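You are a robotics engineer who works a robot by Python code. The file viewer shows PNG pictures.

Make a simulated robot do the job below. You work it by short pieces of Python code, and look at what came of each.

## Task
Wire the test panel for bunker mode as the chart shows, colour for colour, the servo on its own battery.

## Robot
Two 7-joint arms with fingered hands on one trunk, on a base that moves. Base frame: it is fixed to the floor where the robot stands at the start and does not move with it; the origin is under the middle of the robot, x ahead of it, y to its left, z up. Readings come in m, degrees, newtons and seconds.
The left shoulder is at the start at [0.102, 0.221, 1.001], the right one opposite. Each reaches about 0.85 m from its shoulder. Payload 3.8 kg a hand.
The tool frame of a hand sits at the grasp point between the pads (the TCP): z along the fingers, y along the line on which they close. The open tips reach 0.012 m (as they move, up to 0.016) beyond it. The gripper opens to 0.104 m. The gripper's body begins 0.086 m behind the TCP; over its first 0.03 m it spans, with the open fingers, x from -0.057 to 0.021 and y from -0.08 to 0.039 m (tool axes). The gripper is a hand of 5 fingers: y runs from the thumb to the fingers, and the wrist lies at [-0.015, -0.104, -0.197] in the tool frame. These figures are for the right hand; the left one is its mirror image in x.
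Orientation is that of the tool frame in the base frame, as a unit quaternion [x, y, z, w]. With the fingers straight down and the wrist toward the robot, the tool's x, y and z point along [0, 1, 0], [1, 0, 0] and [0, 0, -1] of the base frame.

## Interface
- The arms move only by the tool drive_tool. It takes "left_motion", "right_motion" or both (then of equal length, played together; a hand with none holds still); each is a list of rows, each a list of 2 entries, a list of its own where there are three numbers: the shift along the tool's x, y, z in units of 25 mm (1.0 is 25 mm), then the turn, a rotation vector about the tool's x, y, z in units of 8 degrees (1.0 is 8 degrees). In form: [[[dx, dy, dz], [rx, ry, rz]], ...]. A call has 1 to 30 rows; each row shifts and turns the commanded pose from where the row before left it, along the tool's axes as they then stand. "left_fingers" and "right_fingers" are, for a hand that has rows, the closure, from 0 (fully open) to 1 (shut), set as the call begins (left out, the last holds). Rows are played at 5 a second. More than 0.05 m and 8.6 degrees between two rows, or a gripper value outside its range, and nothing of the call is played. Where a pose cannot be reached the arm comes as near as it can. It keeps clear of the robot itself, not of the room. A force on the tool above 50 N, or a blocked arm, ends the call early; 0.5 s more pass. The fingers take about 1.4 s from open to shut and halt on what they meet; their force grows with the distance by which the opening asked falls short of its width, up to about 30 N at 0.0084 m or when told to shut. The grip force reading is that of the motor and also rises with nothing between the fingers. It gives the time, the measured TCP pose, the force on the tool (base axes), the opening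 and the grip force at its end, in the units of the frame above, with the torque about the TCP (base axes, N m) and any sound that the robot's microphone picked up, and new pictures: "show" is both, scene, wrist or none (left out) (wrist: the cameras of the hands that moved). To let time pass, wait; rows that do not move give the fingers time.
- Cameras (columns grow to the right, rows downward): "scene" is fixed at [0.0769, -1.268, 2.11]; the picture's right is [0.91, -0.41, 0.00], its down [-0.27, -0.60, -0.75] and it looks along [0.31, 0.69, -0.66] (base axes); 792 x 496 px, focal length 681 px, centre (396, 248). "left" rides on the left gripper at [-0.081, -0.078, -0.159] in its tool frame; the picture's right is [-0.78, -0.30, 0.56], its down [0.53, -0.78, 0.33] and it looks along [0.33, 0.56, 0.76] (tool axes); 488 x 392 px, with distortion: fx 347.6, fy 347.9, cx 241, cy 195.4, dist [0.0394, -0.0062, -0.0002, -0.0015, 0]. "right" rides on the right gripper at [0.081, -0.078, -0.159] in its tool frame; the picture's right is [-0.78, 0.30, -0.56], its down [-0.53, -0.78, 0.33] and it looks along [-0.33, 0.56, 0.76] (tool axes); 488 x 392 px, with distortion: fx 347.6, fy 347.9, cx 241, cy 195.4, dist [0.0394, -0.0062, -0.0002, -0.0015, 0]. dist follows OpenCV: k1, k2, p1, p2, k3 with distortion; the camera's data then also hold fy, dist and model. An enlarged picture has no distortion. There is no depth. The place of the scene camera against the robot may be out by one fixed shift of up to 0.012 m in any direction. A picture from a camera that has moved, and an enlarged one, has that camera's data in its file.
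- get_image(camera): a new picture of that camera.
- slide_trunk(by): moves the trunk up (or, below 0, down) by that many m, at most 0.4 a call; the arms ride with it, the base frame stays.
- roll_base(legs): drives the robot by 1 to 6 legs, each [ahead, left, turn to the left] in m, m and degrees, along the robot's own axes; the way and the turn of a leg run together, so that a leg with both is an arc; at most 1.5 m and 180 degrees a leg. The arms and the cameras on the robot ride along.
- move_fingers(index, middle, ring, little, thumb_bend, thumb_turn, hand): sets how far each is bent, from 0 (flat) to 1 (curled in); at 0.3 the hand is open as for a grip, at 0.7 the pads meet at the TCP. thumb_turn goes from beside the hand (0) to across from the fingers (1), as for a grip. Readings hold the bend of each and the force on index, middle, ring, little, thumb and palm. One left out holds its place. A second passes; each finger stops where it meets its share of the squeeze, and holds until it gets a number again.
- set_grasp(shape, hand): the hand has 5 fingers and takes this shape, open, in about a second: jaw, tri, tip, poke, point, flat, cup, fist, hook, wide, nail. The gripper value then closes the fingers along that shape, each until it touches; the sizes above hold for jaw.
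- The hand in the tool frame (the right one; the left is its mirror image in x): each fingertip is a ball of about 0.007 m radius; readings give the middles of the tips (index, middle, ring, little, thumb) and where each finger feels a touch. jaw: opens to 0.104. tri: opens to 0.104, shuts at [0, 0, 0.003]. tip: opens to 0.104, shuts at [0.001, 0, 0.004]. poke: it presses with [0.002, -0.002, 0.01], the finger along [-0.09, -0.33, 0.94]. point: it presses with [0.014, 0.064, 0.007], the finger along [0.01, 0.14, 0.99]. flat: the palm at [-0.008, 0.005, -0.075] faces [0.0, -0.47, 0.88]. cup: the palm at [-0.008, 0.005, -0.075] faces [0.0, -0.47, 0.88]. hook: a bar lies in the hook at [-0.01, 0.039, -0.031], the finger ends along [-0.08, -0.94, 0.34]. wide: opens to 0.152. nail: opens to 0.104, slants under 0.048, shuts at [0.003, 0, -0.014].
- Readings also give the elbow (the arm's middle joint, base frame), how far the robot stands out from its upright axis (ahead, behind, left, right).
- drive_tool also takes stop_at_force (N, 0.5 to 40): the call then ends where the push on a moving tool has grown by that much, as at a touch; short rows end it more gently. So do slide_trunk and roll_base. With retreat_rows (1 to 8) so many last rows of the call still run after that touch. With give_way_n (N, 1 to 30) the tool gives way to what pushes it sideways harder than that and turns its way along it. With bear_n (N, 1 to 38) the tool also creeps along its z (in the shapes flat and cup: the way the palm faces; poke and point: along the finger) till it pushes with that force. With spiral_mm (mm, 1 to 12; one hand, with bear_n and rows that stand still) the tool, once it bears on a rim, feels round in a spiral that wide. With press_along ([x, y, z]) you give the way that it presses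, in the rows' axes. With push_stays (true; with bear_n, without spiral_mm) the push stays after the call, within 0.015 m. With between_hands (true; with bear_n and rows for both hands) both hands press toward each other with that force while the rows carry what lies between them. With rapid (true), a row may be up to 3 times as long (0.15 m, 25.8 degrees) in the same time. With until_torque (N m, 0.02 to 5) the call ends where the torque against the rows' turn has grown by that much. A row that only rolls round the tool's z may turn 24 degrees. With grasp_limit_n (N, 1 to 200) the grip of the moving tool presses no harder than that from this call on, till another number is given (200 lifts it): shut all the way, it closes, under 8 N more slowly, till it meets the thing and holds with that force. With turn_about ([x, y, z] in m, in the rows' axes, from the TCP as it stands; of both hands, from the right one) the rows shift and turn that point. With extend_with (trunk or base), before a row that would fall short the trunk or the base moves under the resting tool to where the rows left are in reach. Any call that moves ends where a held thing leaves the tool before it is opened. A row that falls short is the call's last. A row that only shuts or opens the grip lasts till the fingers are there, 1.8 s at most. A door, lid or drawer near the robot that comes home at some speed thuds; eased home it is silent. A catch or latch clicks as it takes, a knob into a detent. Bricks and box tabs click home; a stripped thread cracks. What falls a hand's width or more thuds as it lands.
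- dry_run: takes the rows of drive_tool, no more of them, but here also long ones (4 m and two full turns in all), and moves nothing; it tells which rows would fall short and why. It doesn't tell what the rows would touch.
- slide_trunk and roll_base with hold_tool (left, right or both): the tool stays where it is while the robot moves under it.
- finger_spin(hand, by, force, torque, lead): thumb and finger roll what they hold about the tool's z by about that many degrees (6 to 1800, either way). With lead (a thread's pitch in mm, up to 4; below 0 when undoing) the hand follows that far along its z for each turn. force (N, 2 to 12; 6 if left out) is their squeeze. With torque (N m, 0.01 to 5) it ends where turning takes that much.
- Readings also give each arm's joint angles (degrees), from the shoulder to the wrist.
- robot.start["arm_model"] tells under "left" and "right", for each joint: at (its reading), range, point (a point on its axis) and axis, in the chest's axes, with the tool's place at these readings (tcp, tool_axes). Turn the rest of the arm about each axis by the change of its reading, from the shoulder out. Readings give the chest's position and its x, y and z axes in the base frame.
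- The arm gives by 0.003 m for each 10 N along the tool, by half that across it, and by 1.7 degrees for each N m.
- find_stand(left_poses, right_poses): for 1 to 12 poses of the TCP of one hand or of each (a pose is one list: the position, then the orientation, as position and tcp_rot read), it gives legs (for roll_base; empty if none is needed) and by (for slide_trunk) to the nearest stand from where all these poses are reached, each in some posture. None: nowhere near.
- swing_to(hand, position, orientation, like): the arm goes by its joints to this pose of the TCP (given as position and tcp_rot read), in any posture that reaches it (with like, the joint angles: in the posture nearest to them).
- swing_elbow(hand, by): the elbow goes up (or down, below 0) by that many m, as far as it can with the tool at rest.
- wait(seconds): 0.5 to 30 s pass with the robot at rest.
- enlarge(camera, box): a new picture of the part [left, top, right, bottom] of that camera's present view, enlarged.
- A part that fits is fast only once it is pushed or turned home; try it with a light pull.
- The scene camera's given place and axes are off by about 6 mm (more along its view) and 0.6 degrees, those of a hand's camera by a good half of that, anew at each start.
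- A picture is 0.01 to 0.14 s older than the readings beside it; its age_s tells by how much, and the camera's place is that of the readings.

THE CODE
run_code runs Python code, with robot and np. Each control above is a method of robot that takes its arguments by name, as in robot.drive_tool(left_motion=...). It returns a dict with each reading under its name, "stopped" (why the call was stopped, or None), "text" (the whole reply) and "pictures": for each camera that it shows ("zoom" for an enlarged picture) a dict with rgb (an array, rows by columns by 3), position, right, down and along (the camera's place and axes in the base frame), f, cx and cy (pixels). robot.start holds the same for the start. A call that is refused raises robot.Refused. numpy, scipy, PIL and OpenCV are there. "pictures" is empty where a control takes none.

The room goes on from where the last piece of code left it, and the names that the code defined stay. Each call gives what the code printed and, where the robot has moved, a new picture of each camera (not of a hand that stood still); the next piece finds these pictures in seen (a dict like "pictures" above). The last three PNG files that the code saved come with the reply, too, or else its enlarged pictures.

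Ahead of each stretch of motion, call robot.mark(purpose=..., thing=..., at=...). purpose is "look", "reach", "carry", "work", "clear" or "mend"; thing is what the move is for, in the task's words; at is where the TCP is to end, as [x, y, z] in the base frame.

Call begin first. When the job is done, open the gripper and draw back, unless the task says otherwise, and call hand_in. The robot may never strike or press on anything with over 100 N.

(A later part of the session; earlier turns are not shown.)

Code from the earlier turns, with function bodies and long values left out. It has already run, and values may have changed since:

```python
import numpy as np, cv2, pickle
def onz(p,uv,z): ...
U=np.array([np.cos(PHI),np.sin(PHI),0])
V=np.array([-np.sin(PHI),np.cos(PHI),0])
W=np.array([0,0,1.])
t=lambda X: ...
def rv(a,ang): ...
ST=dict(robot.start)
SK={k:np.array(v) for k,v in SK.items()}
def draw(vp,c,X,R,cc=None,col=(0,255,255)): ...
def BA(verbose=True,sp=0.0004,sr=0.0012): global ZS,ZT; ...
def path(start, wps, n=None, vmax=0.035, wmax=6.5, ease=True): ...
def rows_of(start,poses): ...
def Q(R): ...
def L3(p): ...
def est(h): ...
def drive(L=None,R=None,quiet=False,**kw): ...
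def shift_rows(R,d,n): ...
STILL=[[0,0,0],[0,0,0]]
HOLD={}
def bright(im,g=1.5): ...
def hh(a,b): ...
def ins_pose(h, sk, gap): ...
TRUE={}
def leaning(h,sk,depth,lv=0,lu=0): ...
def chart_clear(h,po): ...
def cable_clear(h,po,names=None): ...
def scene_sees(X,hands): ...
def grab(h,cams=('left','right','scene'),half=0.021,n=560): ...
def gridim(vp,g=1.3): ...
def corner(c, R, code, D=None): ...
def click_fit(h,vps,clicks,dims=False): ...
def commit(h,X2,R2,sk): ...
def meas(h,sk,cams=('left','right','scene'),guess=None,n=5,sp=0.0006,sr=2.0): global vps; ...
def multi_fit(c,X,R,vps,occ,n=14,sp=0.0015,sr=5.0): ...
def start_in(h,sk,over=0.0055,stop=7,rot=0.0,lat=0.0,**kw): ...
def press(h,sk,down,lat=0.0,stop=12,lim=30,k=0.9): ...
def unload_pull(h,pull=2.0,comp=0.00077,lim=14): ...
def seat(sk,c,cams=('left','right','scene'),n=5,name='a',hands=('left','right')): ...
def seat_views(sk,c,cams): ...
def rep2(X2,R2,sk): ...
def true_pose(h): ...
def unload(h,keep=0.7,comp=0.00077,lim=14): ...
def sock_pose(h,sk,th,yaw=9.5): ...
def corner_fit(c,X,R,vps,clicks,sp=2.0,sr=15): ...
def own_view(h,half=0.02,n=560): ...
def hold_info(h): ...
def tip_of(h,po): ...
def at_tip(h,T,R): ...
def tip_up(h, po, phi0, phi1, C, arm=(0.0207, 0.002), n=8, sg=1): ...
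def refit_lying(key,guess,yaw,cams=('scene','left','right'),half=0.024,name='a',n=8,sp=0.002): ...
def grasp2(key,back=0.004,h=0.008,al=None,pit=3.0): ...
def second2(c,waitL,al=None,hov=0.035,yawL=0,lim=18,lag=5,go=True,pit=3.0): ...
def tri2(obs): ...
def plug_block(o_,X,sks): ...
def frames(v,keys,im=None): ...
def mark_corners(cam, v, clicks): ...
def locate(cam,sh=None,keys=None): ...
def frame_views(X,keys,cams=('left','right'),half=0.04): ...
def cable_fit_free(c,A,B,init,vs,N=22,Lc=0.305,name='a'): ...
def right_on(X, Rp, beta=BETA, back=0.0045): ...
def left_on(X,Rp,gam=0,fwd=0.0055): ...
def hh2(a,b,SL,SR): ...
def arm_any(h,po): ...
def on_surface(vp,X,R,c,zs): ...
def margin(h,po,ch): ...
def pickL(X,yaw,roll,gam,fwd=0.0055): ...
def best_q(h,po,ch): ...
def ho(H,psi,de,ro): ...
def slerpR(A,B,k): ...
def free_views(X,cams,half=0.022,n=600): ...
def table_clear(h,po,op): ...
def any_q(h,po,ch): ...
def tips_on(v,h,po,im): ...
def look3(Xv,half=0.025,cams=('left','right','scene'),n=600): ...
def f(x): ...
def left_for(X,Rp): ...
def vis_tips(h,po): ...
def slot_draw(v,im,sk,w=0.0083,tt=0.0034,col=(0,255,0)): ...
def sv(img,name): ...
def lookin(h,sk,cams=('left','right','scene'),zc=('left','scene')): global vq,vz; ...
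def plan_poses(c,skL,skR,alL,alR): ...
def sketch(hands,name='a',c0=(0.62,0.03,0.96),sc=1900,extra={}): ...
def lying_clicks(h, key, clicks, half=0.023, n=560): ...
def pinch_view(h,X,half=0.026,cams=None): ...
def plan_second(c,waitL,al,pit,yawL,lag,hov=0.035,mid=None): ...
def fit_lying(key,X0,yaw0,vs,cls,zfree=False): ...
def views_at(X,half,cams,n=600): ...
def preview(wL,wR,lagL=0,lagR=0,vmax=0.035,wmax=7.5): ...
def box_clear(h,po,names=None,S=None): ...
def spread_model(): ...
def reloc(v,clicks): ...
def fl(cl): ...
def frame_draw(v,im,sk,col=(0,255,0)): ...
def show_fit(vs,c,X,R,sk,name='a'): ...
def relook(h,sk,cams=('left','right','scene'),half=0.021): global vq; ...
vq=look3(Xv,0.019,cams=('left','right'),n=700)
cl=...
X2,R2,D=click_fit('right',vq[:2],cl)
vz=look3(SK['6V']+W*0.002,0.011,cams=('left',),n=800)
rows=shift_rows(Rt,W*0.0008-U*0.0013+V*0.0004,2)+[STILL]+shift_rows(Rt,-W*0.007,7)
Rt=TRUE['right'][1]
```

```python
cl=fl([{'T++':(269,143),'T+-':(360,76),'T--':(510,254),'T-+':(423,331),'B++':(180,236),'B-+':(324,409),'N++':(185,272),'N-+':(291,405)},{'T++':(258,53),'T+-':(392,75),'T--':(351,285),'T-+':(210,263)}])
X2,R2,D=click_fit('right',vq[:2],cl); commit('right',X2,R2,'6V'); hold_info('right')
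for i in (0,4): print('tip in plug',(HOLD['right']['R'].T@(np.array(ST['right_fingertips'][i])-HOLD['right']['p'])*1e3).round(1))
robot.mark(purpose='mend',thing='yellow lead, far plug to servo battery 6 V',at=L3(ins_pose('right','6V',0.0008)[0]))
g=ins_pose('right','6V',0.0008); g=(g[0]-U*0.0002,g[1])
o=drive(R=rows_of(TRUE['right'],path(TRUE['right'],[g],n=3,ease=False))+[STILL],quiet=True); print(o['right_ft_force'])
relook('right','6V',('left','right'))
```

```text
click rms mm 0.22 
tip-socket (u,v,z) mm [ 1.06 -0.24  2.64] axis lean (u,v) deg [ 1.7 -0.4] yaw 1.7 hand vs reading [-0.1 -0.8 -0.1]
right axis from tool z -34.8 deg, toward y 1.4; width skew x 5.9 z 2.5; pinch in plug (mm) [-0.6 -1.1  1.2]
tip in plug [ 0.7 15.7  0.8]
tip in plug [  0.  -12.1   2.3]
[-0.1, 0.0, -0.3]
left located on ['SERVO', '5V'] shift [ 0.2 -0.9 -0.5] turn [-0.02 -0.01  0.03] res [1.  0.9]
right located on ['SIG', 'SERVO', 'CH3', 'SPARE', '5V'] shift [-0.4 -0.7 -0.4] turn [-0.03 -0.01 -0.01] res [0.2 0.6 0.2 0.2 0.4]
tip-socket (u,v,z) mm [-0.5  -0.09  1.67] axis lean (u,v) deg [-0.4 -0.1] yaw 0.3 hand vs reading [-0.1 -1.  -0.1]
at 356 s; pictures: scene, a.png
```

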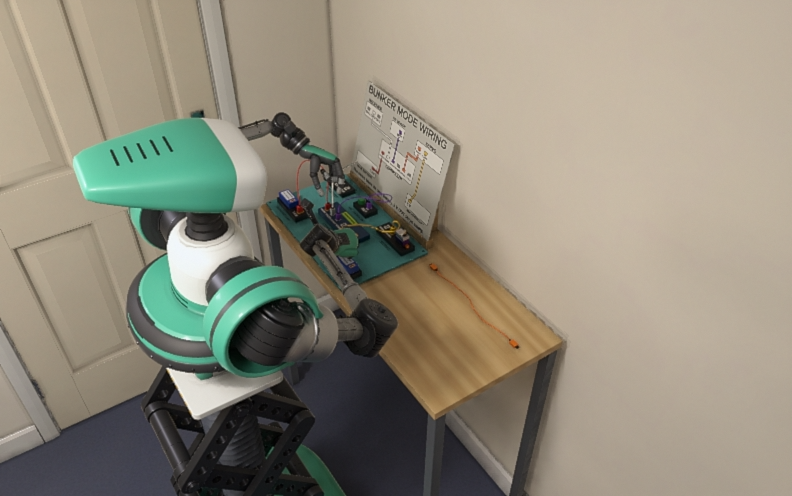

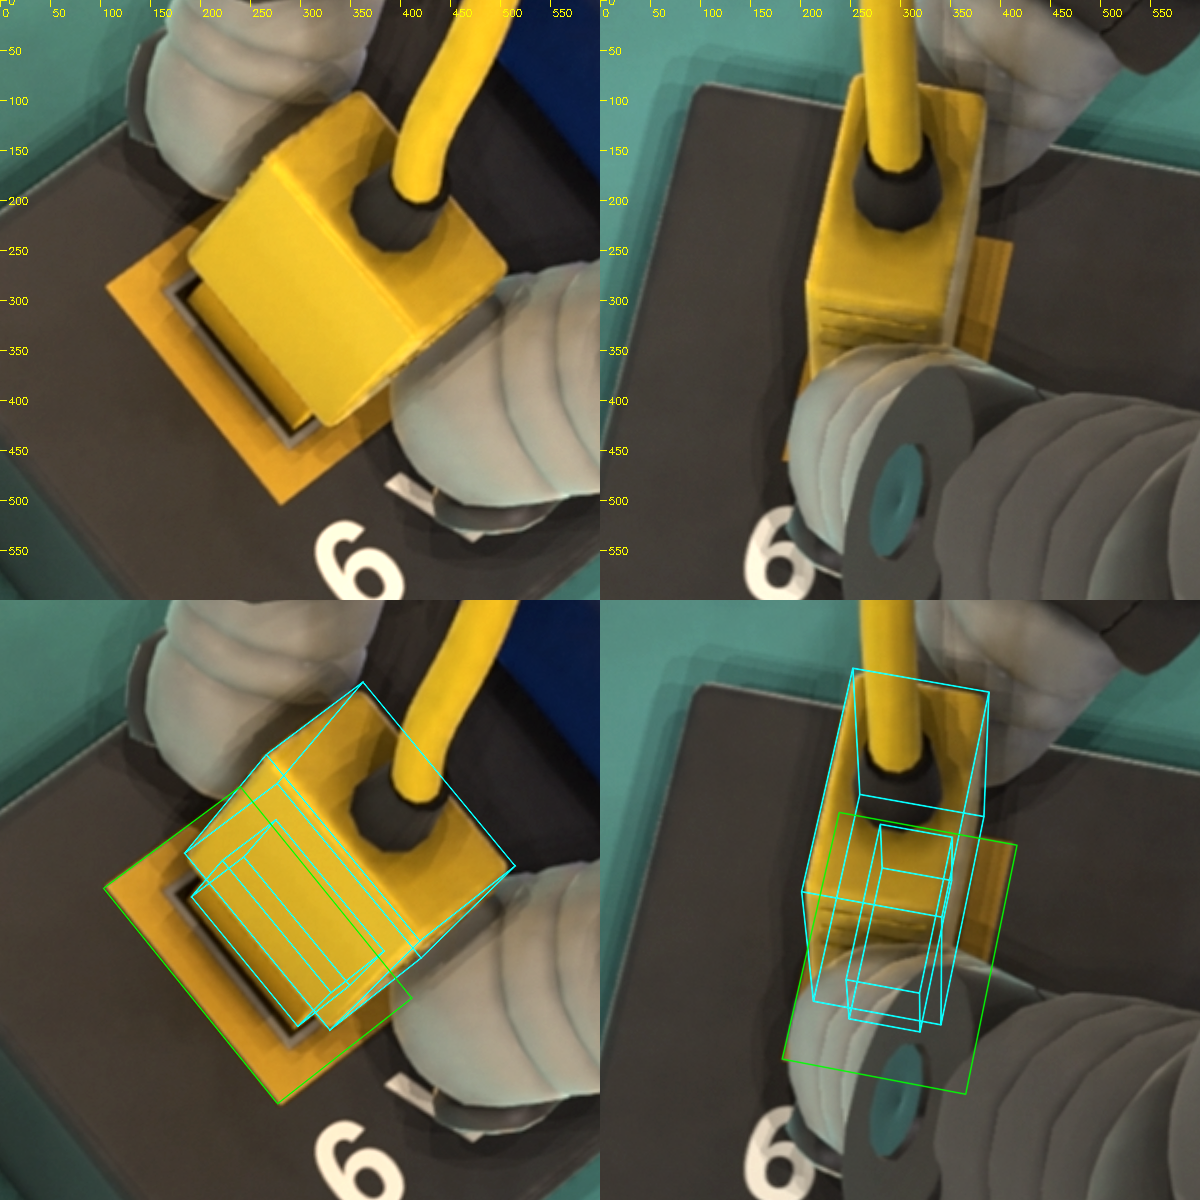

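```python
Rt=TRUE['right'][1]
robot.mark(purpose='work',thing='yellow lead, far plug into servo battery 6 V',at=L3(TRUE['right'][0]-W*0.005))
o=drive(R=shift_rows(Rt,-W*0.0085+U*0.0005,7),stop_at_force=5,grasp_limit_n=5)
relook('right','6V',('left','right'))
```

```text
t 357.9 stopped stopped in row 6 (right hand): the force on the tool changed by as much as was asked; the commanded pose now lies on the row's line, as far along as the tool got
  right p [0.5054, 0.0723, 0.8974] F [-0.1, -0.2, 1.2] T [0.01, -0.01, -0.04] w 0.009 gf 4.5 ff [5.6, 0.0, 0.1, 0.0, 5.5, 0.1]
     q [54.0, -3.8, -86.3, 81.6, 9.9, -63.2, 113.0] elbow(t) [ 0.34 -0.45  1.07] tips [0.0009, 0.0148, 0.0034] [-0.0036, -0.0104, 0.0028]
  extra {'right_touch': [[0.0007, 0.0101, 0.0038], None, None, None, [-0.0034, -0.005, 0.0041]], "right joints allow a turn about the tool's z of": [40.0, -140.0], 'stopped in row 6 (right hand)': "the force on the tool changed by as much as was asked; the commanded pose now lies on the row's line, as far along as the tool got"}
left located on ['SERVO', '5V'] shift [ 0.2 -0.8 -0.6] turn [-0.02 -0.    0.03] res [1. 1.]
right located on ['SIG', 'SERVO', 'CH3', 'SPARE', '5V'] shift [ 0.6 -0.  -0.3] turn [ 0.06 -0.09  0.11] res [0.3 0.2 0.4 0.3 0.7]
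tip-socket (u,v,z) mm [ 0.26 -0.66 -1.62] axis lean (u,v) deg [-0.3 -0.1] yaw 0.3 hand vs reading [ 0.5 -0.6 -0.5]
at 358 s; pictures: scene, a.png
```

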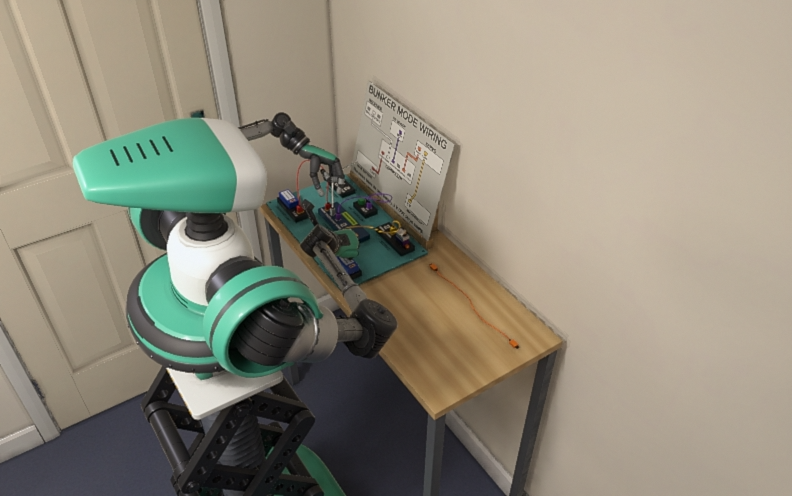

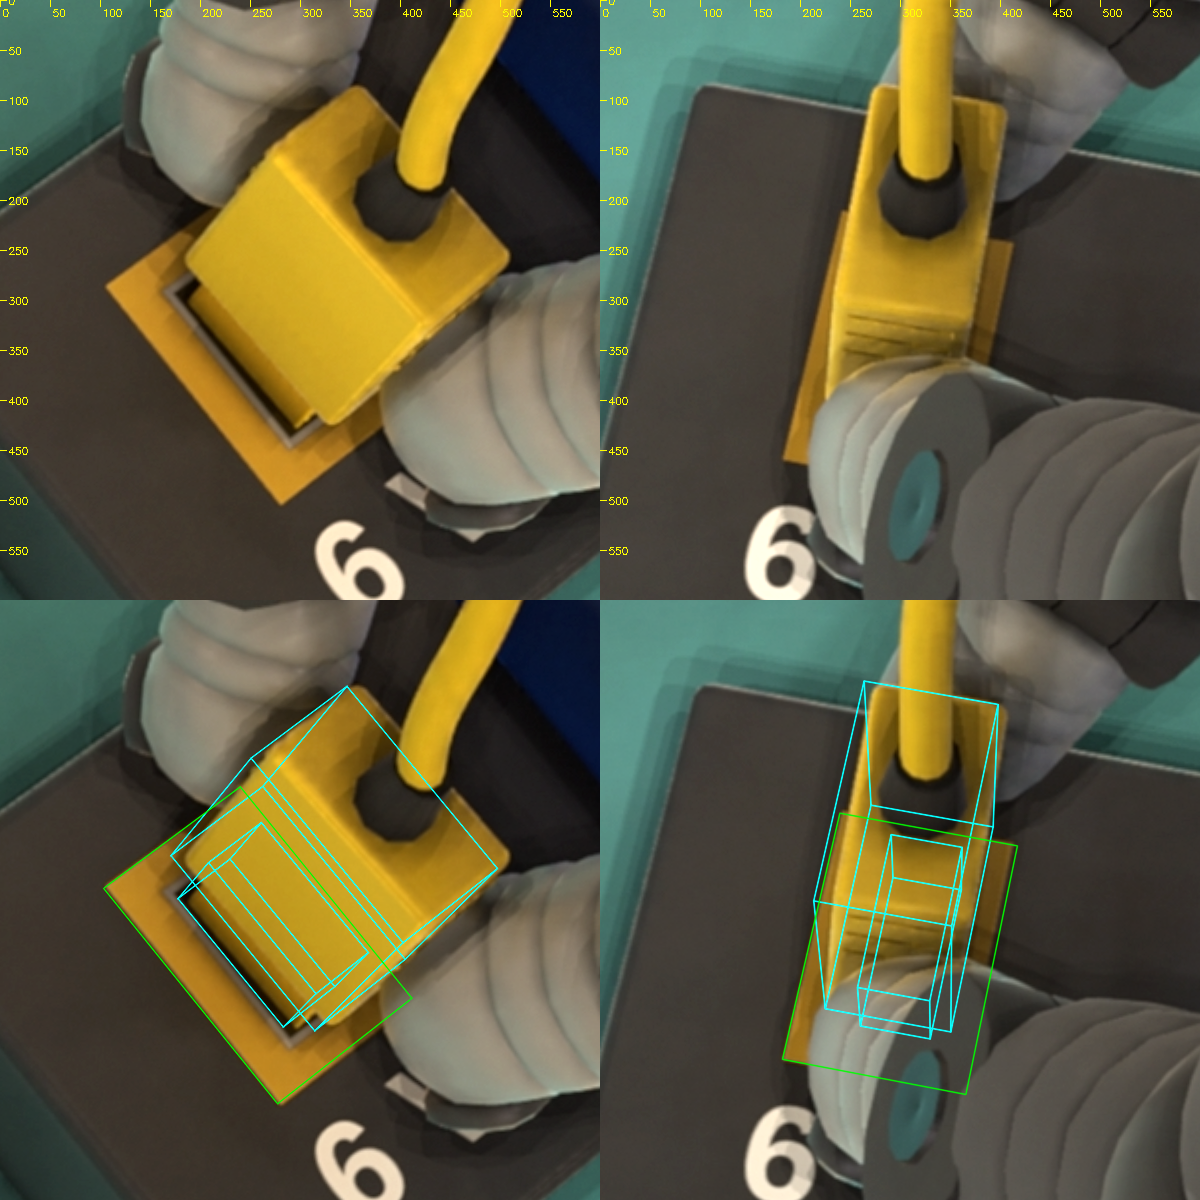

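```python
cl=fl([{'T++':(272,153),'T+-':(358,84),'T--':(513,258),'T-+':(424,333),'B++':(183,259),'B-+':(328,427)},{'T++':(276,85),'T+-':(408,108),'T--':(372,314),'T-+':(233,296)}])
X2,R2,D=click_fit('right',vq[:2],cl); commit('right',X2,R2,'6V'); hold_info('right')
for i in (0,4): print('tip in plug',(HOLD['right']['R'].T@(np.array(ST['right_fingertips'][i])-HOLD['right']['p'])*1e3).round(1),'touch',(HOLD['right']['R'].T@(np.array(ST['right_touch'][i])-HOLD['right']['p'])*1e3).round(1))
for uv in [(189,297),(297,428)]: print([ (t(onz(vq[0],np.array(uv,float),ZS+dz)-SK['6V'])*1e3).round(2) for dz in (0,0.001)])
vz=look3(SK['6V']+W*0.002,0.011,cams=('left',),n=800)
sv(np.hstack([gridim(vz[0],1.4),slot_draw(vz[0],bright(draw(vz[0],'yellow',X2,R2),1.3),'6V',0.0125,0.0057)]),'a')
```

```text
click rms mm 0.22 
tip-socket (u,v,z) mm [-0.43 -0.26 -0.63] axis lean (u,v) deg [-1.2  2.7] yaw 1.7 hand vs reading [ 0.5 -0.6 -0.5]
right axis from tool z -32.1 deg, toward y 0.2; width skew x 6.6 z 3.9; pinch in plug (mm) [ 0.3 -0.7  0.7]
tip in plug [-0.3 15.1  2.2] touch [ 0.2 10.4  1.5]
tip in plug [  1.6 -10.5   2.9] touch [ 2.6 -5.   2.8]
[array([5.73, 1.97, 0.  ]), array([5.64, 2.42, 1.  ])]
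[array([-6.48,  1.84,  0.  ]), array([-6.53,  2.3 ,  1.  ])]
left located on ['SERVO', '5V'] shift [ 0.2 -0.8 -0.6] turn [-0.02 -0.    0.03] res [1. 1.]
at 358 s; pictures: a.png
```

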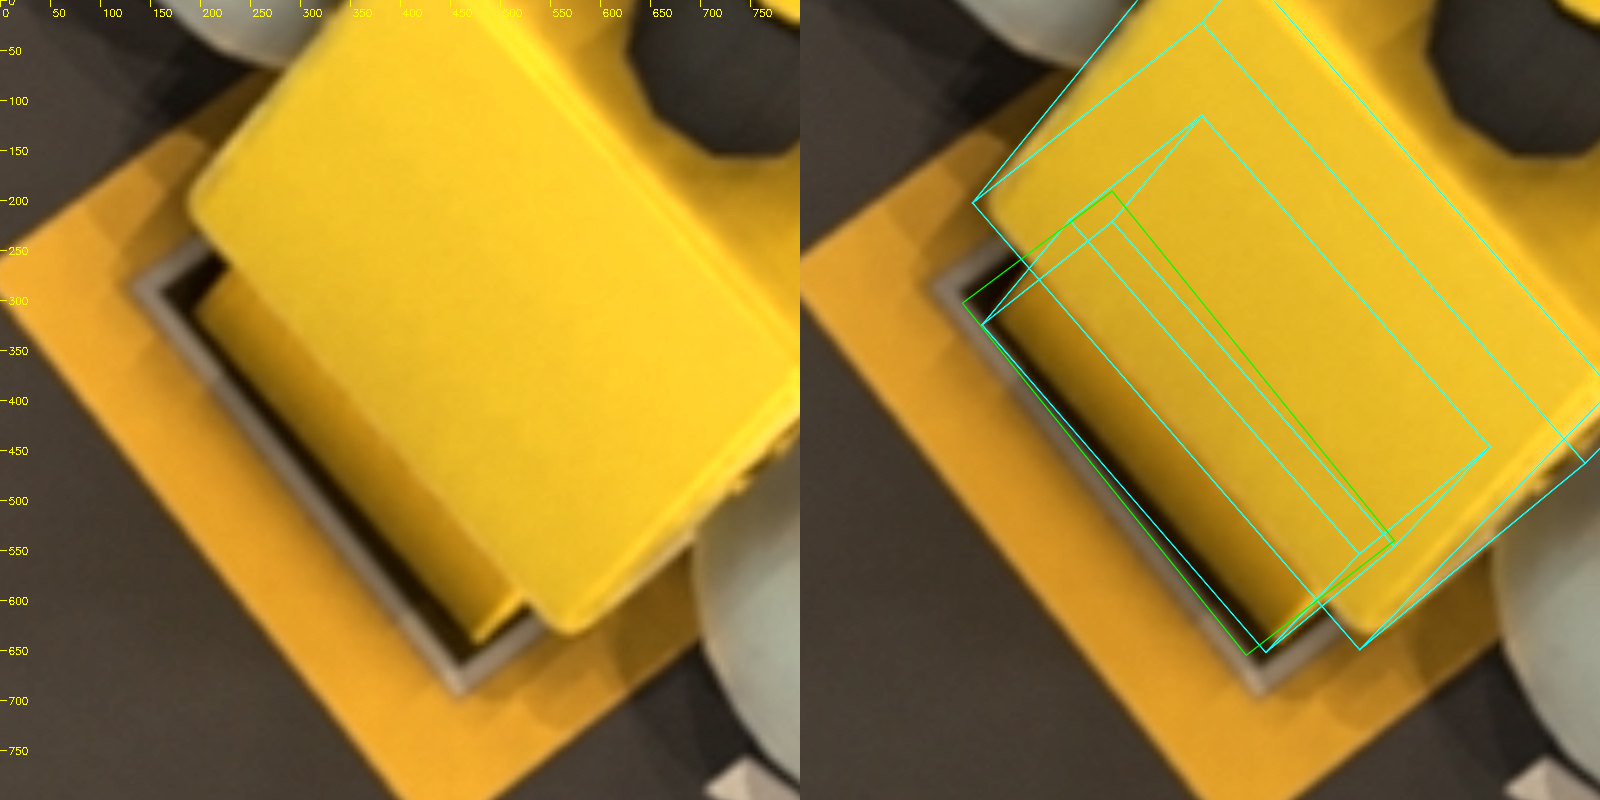

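```python
Rt=TRUE['right'][1]
o=drive(R=shift_rows(Rt,U*0.0018+V*0.0007-W*0.0001,4)+[STILL],quiet=True); print(o['right_ft_force'],o['right_position'],o['right_fingertips'][0],o['right_fingertips'][4])
relook('right','6V',('left','right'))
```

```text
[-0.6, -0.2, 1.2] [0.5068, 0.0723, 0.8963] [0.0004, 0.0155, 0.0039] [-0.0032, -0.0113, 0.0034]
left located on ['SERVO', '5V'] shift [ 0.2 -0.8 -0.6] turn [-0.02 -0.    0.03] res [1.1 1.1]
right located on ['SIG', 'SERVO', 'CH3', 'SPARE', '5V'] shift [-0.2 -0.7  0. ] turn [ 0.02 -0.01  0.02] res [0.2 0.3 0.1 0.2 0.5]
tip-socket (u,v,z) mm [-0.11  0.76 -0.36] axis lean (u,v) deg [-1.2  2.7] yaw 1.7 hand vs reading [-0.3 -0.5  0.3]
at 359 s; pictures: scene, a.png
```

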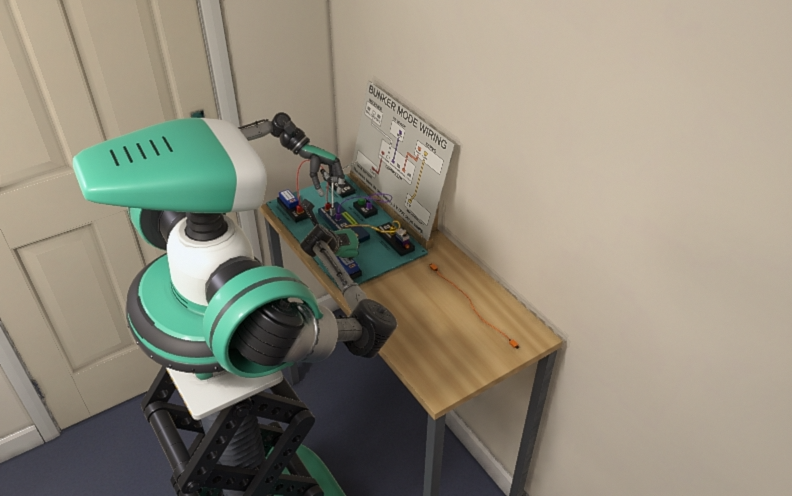

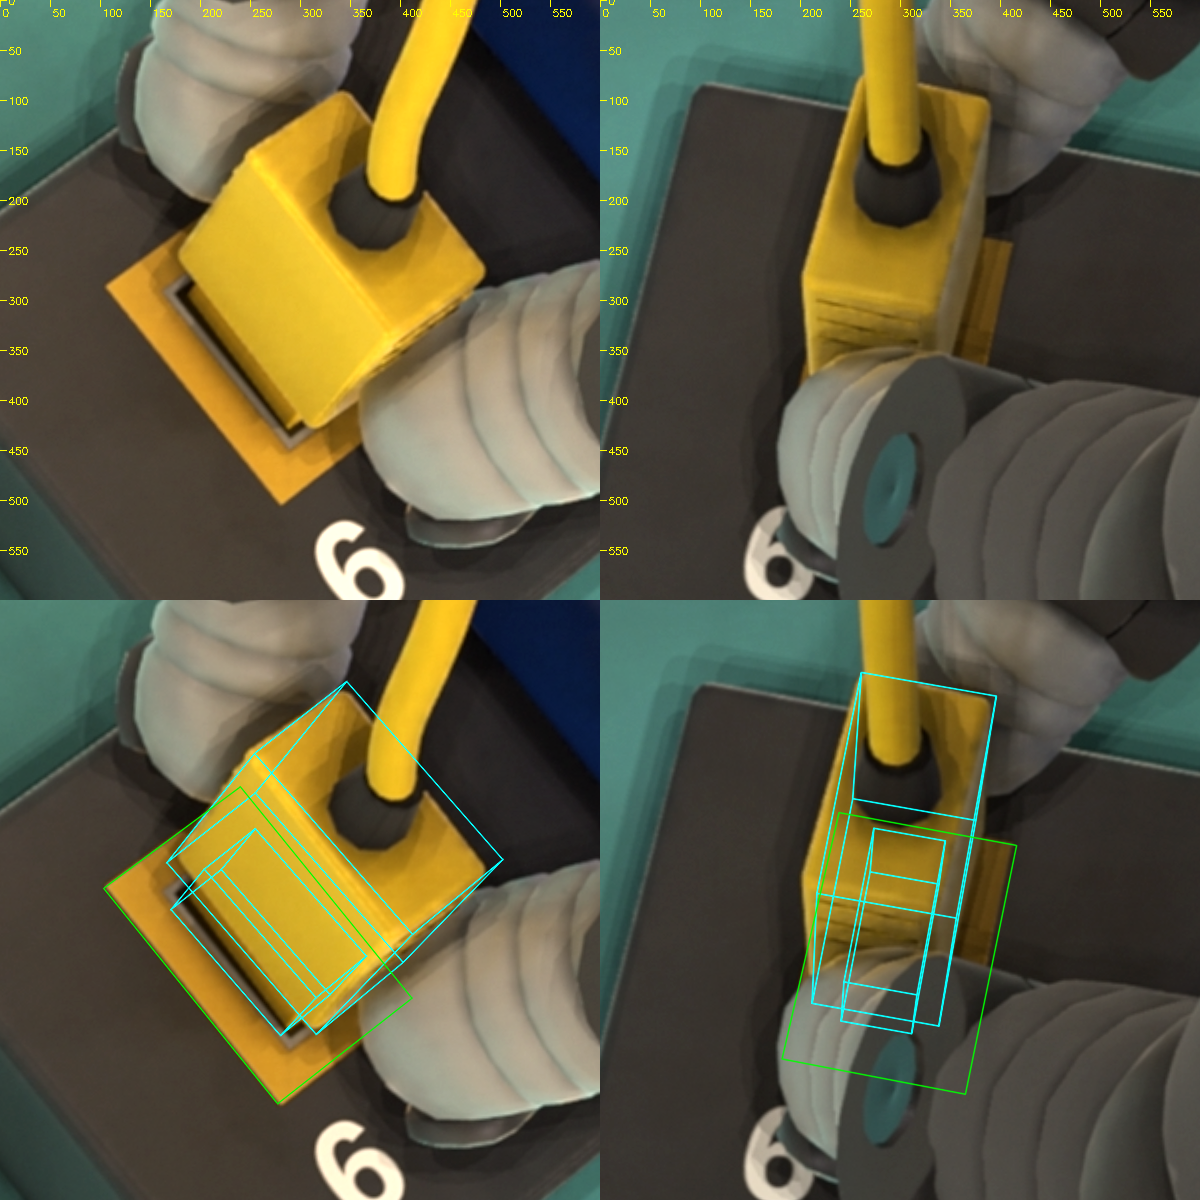

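```python
Rt=TRUE['right'][1]
o=drive(R=shift_rows(Rt,-W*0.002,2)+shift_rows(Rt,-W*0.006-U*0.0006-V*0.0003,5),stop_at_force=6,grasp_limit_n=7)
relook('right','6V',('left','right'))
```

```text
t 361.0 stopped stopped in row 7 (right hand): the force on the tool changed by as much as was asked; the commanded pose now lies on the row's line, as far along as the tool got
  right p [0.5055, 0.0724, 0.8947] F [0.0, 0.1, 2.7] T [-0.01, -0.01, -0.02] w 0.0111 gf 7.0 ff [8.2, 0.0, 0.1, 0.0, 8.1, 0.0]
     q [53.6, -3.8, -86.2, 81.3, 9.2, -62.8, 113.1] elbow(t) [ 0.34 -0.45  1.07] tips [0.001, 0.014, 0.0034] [-0.0047, -0.0121, 0.0032]
  extra {'right_touch': [[0.0003, 0.0098, 0.0041], None, None, None, [-0.004, -0.0063, 0.0027]], "right joints allow a turn about the tool's z of": [40.0, -140.0], 'stopped in row 7 (right hand)': "the force on the tool changed by as much as was asked; the commanded pose now lies on the row's line, as far along as the tool got"}
left located on ['SERVO', '5V'] shift [ 0.2 -0.8 -0.6] turn [-0.02 -0.    0.03] res [1. 1.]
right located on ['SIG', 'SERVO', 'CH3', 'SPARE', '5V'] shift [-0.5 -1.   0.2] turn [0.02 0.01 0.01] res [0.3 0.3 0.2 0.1 0.6]
tip-socket (u,v,z) mm [ 0.04  0.35 -2.4 ] axis lean (u,v) deg [-1.  3.] yaw 1.6 hand vs reading [-0.2 -0.9  0.3]
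at 361 s; pictures: scene, a.png
```

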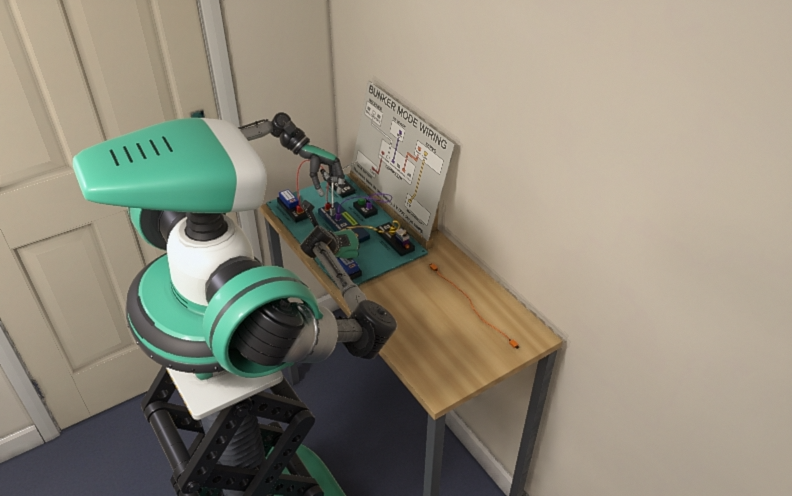

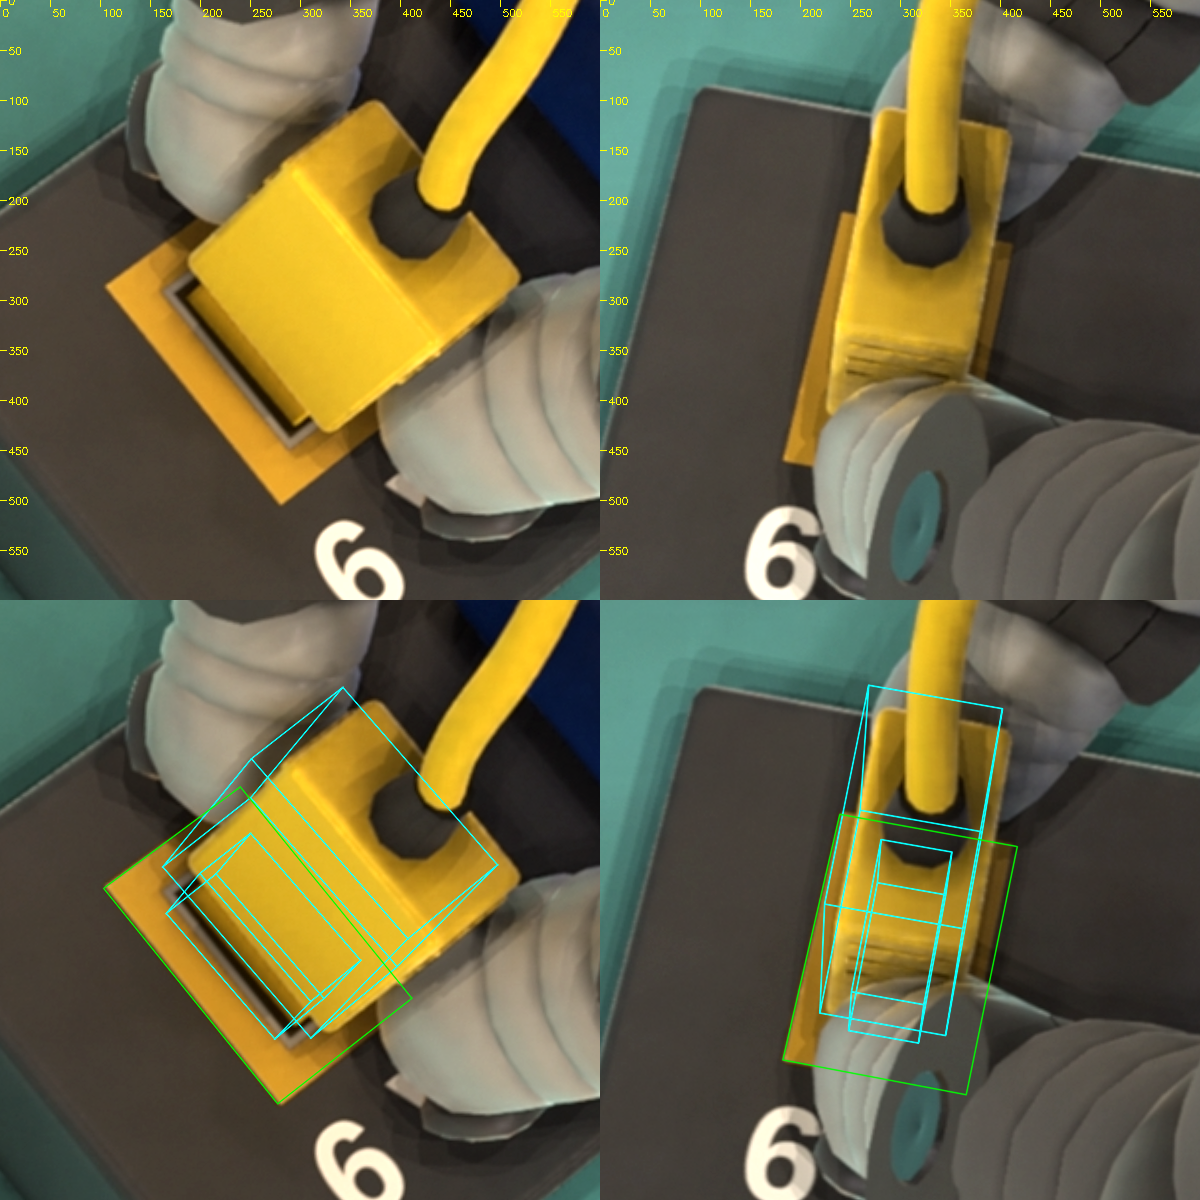

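```python
cl=fl([{'T++':(286,165),'T+-':(375,97),'T--':(523,276),'T-+':(440,351),'B++':(186,262),'B-+':(327,436)},{'T++':(279,107),'T+-':(412,130),'T--':(375,341),'T-+':(235,322),'B-+':(226,410)}])
X2,R2,D=click_fit('right',vq[:2],cl); commit('right',X2,R2,'6V'); hold_info('right')
for i in (0,4): print('tip in plug',(HOLD['right']['R'].T@(np.array(ST['right_fingertips'][i])-HOLD['right']['p'])*1e3).round(1),'touch',(HOLD['right']['R'].T@(np.array(ST['right_touch'][i])-HOLD['right']['p'])*1e3).round(1))
print(box_clear('right',TRUE['right'],['batt']))
show_fit(vq[:2],'yellow',X2,R2,'6V')
```

```text
click rms mm 0.24 
tip-socket (u,v,z) mm [-0.27  0.04 -1.22] axis lean (u,v) deg [1.9 4.3] yaw 1.4 hand vs reading [-0.2 -0.9  0.3]
right axis from tool z -30.4 deg, toward y 3.0; width skew x 8.1 z 1.4; pinch in plug (mm) [1.5 0.5 0.1]
tip in plug [ 1.6 15.5  1.4] touch [ 2.4 11.3  1.1]
tip in plug [  3.  -11.1   2.8] touch [ 2.5 -5.3  3.3]
-0.0029798254278173755
at 361 s; pictures: a.png
```

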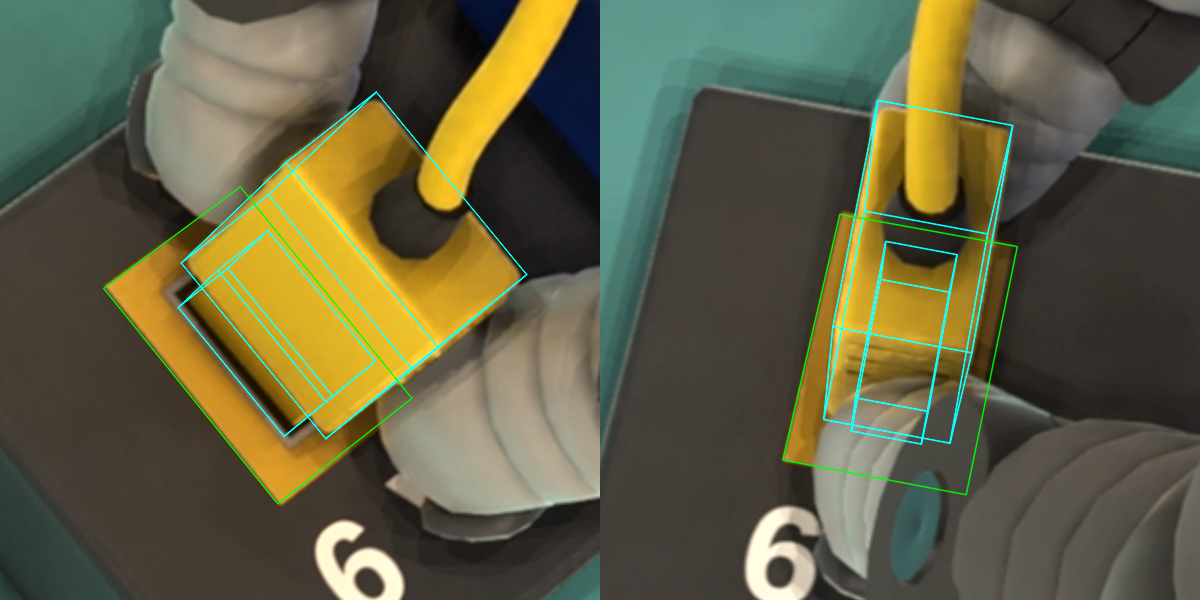

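```python
p_,R_=TRUE['right']; pin=(np.array(ST['right_fingertips'][0])+np.array(ST['right_fingertips'][4]))/2; Pw=p_+R_@pin
Rn=rv(U,np.radians(-14))@R_
if np.degrees(np.arcsin(Rn[:,2]@V))>np.degrees(np.arcsin(R_[:,2]@V)): Rn=rv(U,np.radians(14))@R_
print('lean',np.degrees(np.arcsin(R_[:,2]@V)),'->',np.degrees(np.arcsin(Rn[:,2]@V)))
ps=[]
for k in np.linspace(0,1,8)[1:]:
    Rk=slerpR(R_,Rn,k); ps.append((Pw+k*(V*0.0010+U*0.0005-W*0.0003)-Rk@pin,Rk))
print('hh',hh(est('left'),ps[-1]),'box',box_clear('right',ps[-1],['batt']),robot.dry_run(right_motion=rows_of(TRUE['right'],ps))['text'].split('\n')[0])
o=drive(R=rows_of(TRUE['right'],ps)+[STILL],grasp_limit_n=5)
relook('right','6V',('left','right'))
```

```text
lean 34.84113293980284 -> 20.854871837411544
hh 0.09066898129562641 box 0.010562927778310312 every row is in reach
t 362.8 stopped None
  right p [0.5057, 0.0739, 0.8944] F [-0.1, 0.3, 3.5] T [0.02, 0.01, -0.03] w 0.0103 gf 4.4 ff [5.9, 0.1, 0.0, 0.0, 6.3, 0.0]
     q [57.4, -12.5, -86.9, 72.9, 14.5, -73.9, 104.1] elbow(t) [ 0.35 -0.41  1.09] tips [0.0009, 0.0153, 0.0042] [-0.0048, -0.0111, 0.0029]
  extra {'right_touch': [[0.0, 0.0099, 0.0045], None, None, None, [-0.0023, -0.0052, 0.0037]], "right joints allow a turn about the tool's z of": [10.0, -120.0]}
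left located on ['SERVO', '5V'] shift [ 0.2 -0.9 -0.5] turn [-0.02 -0.01  0.03] res [1. 1.]
right located on ['SIG', 'SERVO', 'SPARE', '5V'] shift [-0.4 -0.8 -0.3] turn [ 0.03 -0.02  0.04] res [0.  0.5 0.4 0.6]
tip-socket (u,v,z) mm [-0.07 -2.22 -2.01] axis lean (u,v) deg [ 2.1 -9.8] yaw 1.8 hand vs reading [-0.2 -0.5 -0.2]
at 363 s; pictures: scene, right, a.png
```

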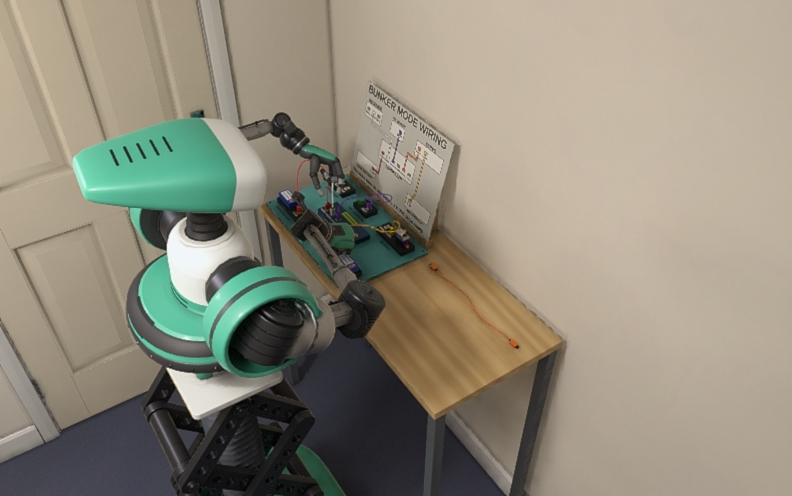

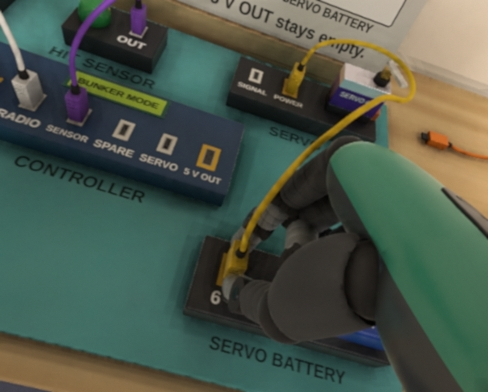

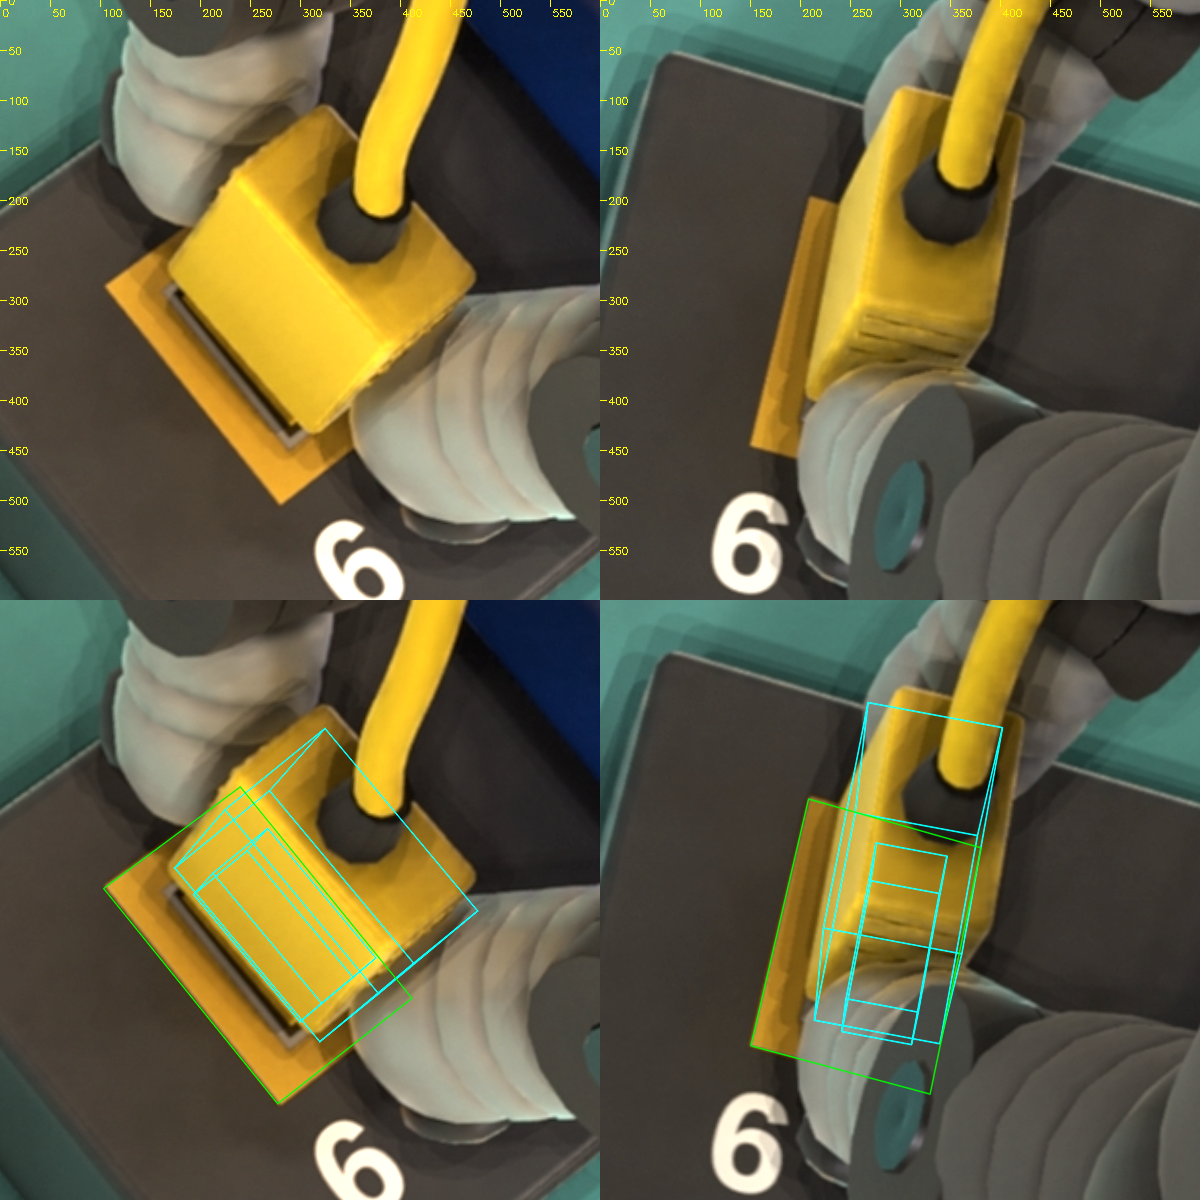

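```python
cl=fl([{'T++':(237,173),'T+-':(327,102),'T--':(479,278),'T-+':(386,356),'B++':(166,268),'B-+':(313,437)},{'T++':(298,85),'T+-':(426,113),'T--':(394,333),'T-+':(256,305),'B-+':(205,395)}])
p_,R_=TRUE['right']; X,R=leaning('right','6V',0.0012) if False else (SK['6V']+W*0.0168,np.array([-W,U,np.cross(-W,U)]).T); HOLD['right'].update(p=R_.T@(X-p_),R=R_.T@R)
X2,R2,D=click_fit('right',vq[:2],cl); commit('right',X2,R2,'6V'); hold_info('right')
for i in (0,4): print('tip in plug',(HOLD['right']['R'].T@(np.array(ST['right_fingertips'][i])-HOLD['right']['p'])*1e3).round(1),'touch',(HOLD['right']['R'].T@(np.array(ST['right_touch'][i])-HOLD['right']['p'])*1e3).round(1))
fix=R2[:,0]*0.017*0.8; fix[2]=0; Rt=TRUE['right'][1]; print(t(fix)*1e3)
o=drive(R=shift_rows(Rt,fix-W*0.0015,2)+shift_rows(Rt,-W*0.008,7),stop_at_force=8,grasp_limit_n=14)
relook('right','6V',('left','right'))
```

```text
click rms mm 0.15 
tip-socket (u,v,z) mm [ 0.06  0.12 -1.17] axis lean (u,v) deg [-0.5 -2.1] yaw 1.7 hand vs reading [-0.2 -0.5 -0.2]
right axis from tool z -23.0 deg, toward y -0.5; width skew x 7.2 z 3.6; pinch in plug (mm) [ 2.6 -0.4  0.2]
tip in plug [ 2.7 15.9  1.4] touch [ 3.3 10.5  1.4]
tip in plug [  3.9 -11.    3.4] touch [ 3.6 -4.8  1.7]
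[-0.1242 -0.503   0.    ]
t 365.0 stopped stopped in row 9 (right hand): the force on the tool changed by as much as was asked; the commanded pose now lies on the row's line, as far along as the tool got
  right p [0.5058, 0.0738, 0.8918] F [0.6, -0.1, 3.3] T [0.0, -0.02, -0.01] w 0.0103 gf 14.0 ff [14.8, 0.0, 0.1, 0.1, 14.5, 0.0]
     q [57.0, -12.5, -86.8, 72.7, 14.1, -73.7, 104.0] elbow(t) [ 0.34 -0.41  1.09] tips [0.0002, 0.0134, 0.0038] [-0.0029, -0.0121, 0.003]
  extra {'right_touch': [[0.0, 0.0103, 0.0036], None, None, None, [-0.0025, -0.0057, 0.0029]], "right joints allow a turn about the tool's z of": [10.0, -120.0], 'stopped in row 9 (right hand)': "the force on the tool changed by as much as was asked; the commanded pose now lies on the row's line, as far along as the tool got"}
left located on ['SERVO', '5V'] shift [ 0.3 -0.8 -0.5] turn [-0.02 -0.    0.02] res [0.9 0.9]
right located on ['SIG', 'SERVO', 'SPARE', '5V'] shift [-0.   0.9  0.1] turn [-0.03  0.01  0.01] res [0.1 0.6 0.2 0.5]
tip-socket (u,v,z) mm [ 0.17 -0.7  -3.33] axis lean (u,v) deg [-0.6 -2.2] yaw 1.7 hand vs reading [0.2 0.6 0.3]
at 365 s; pictures: scene, a.png
```

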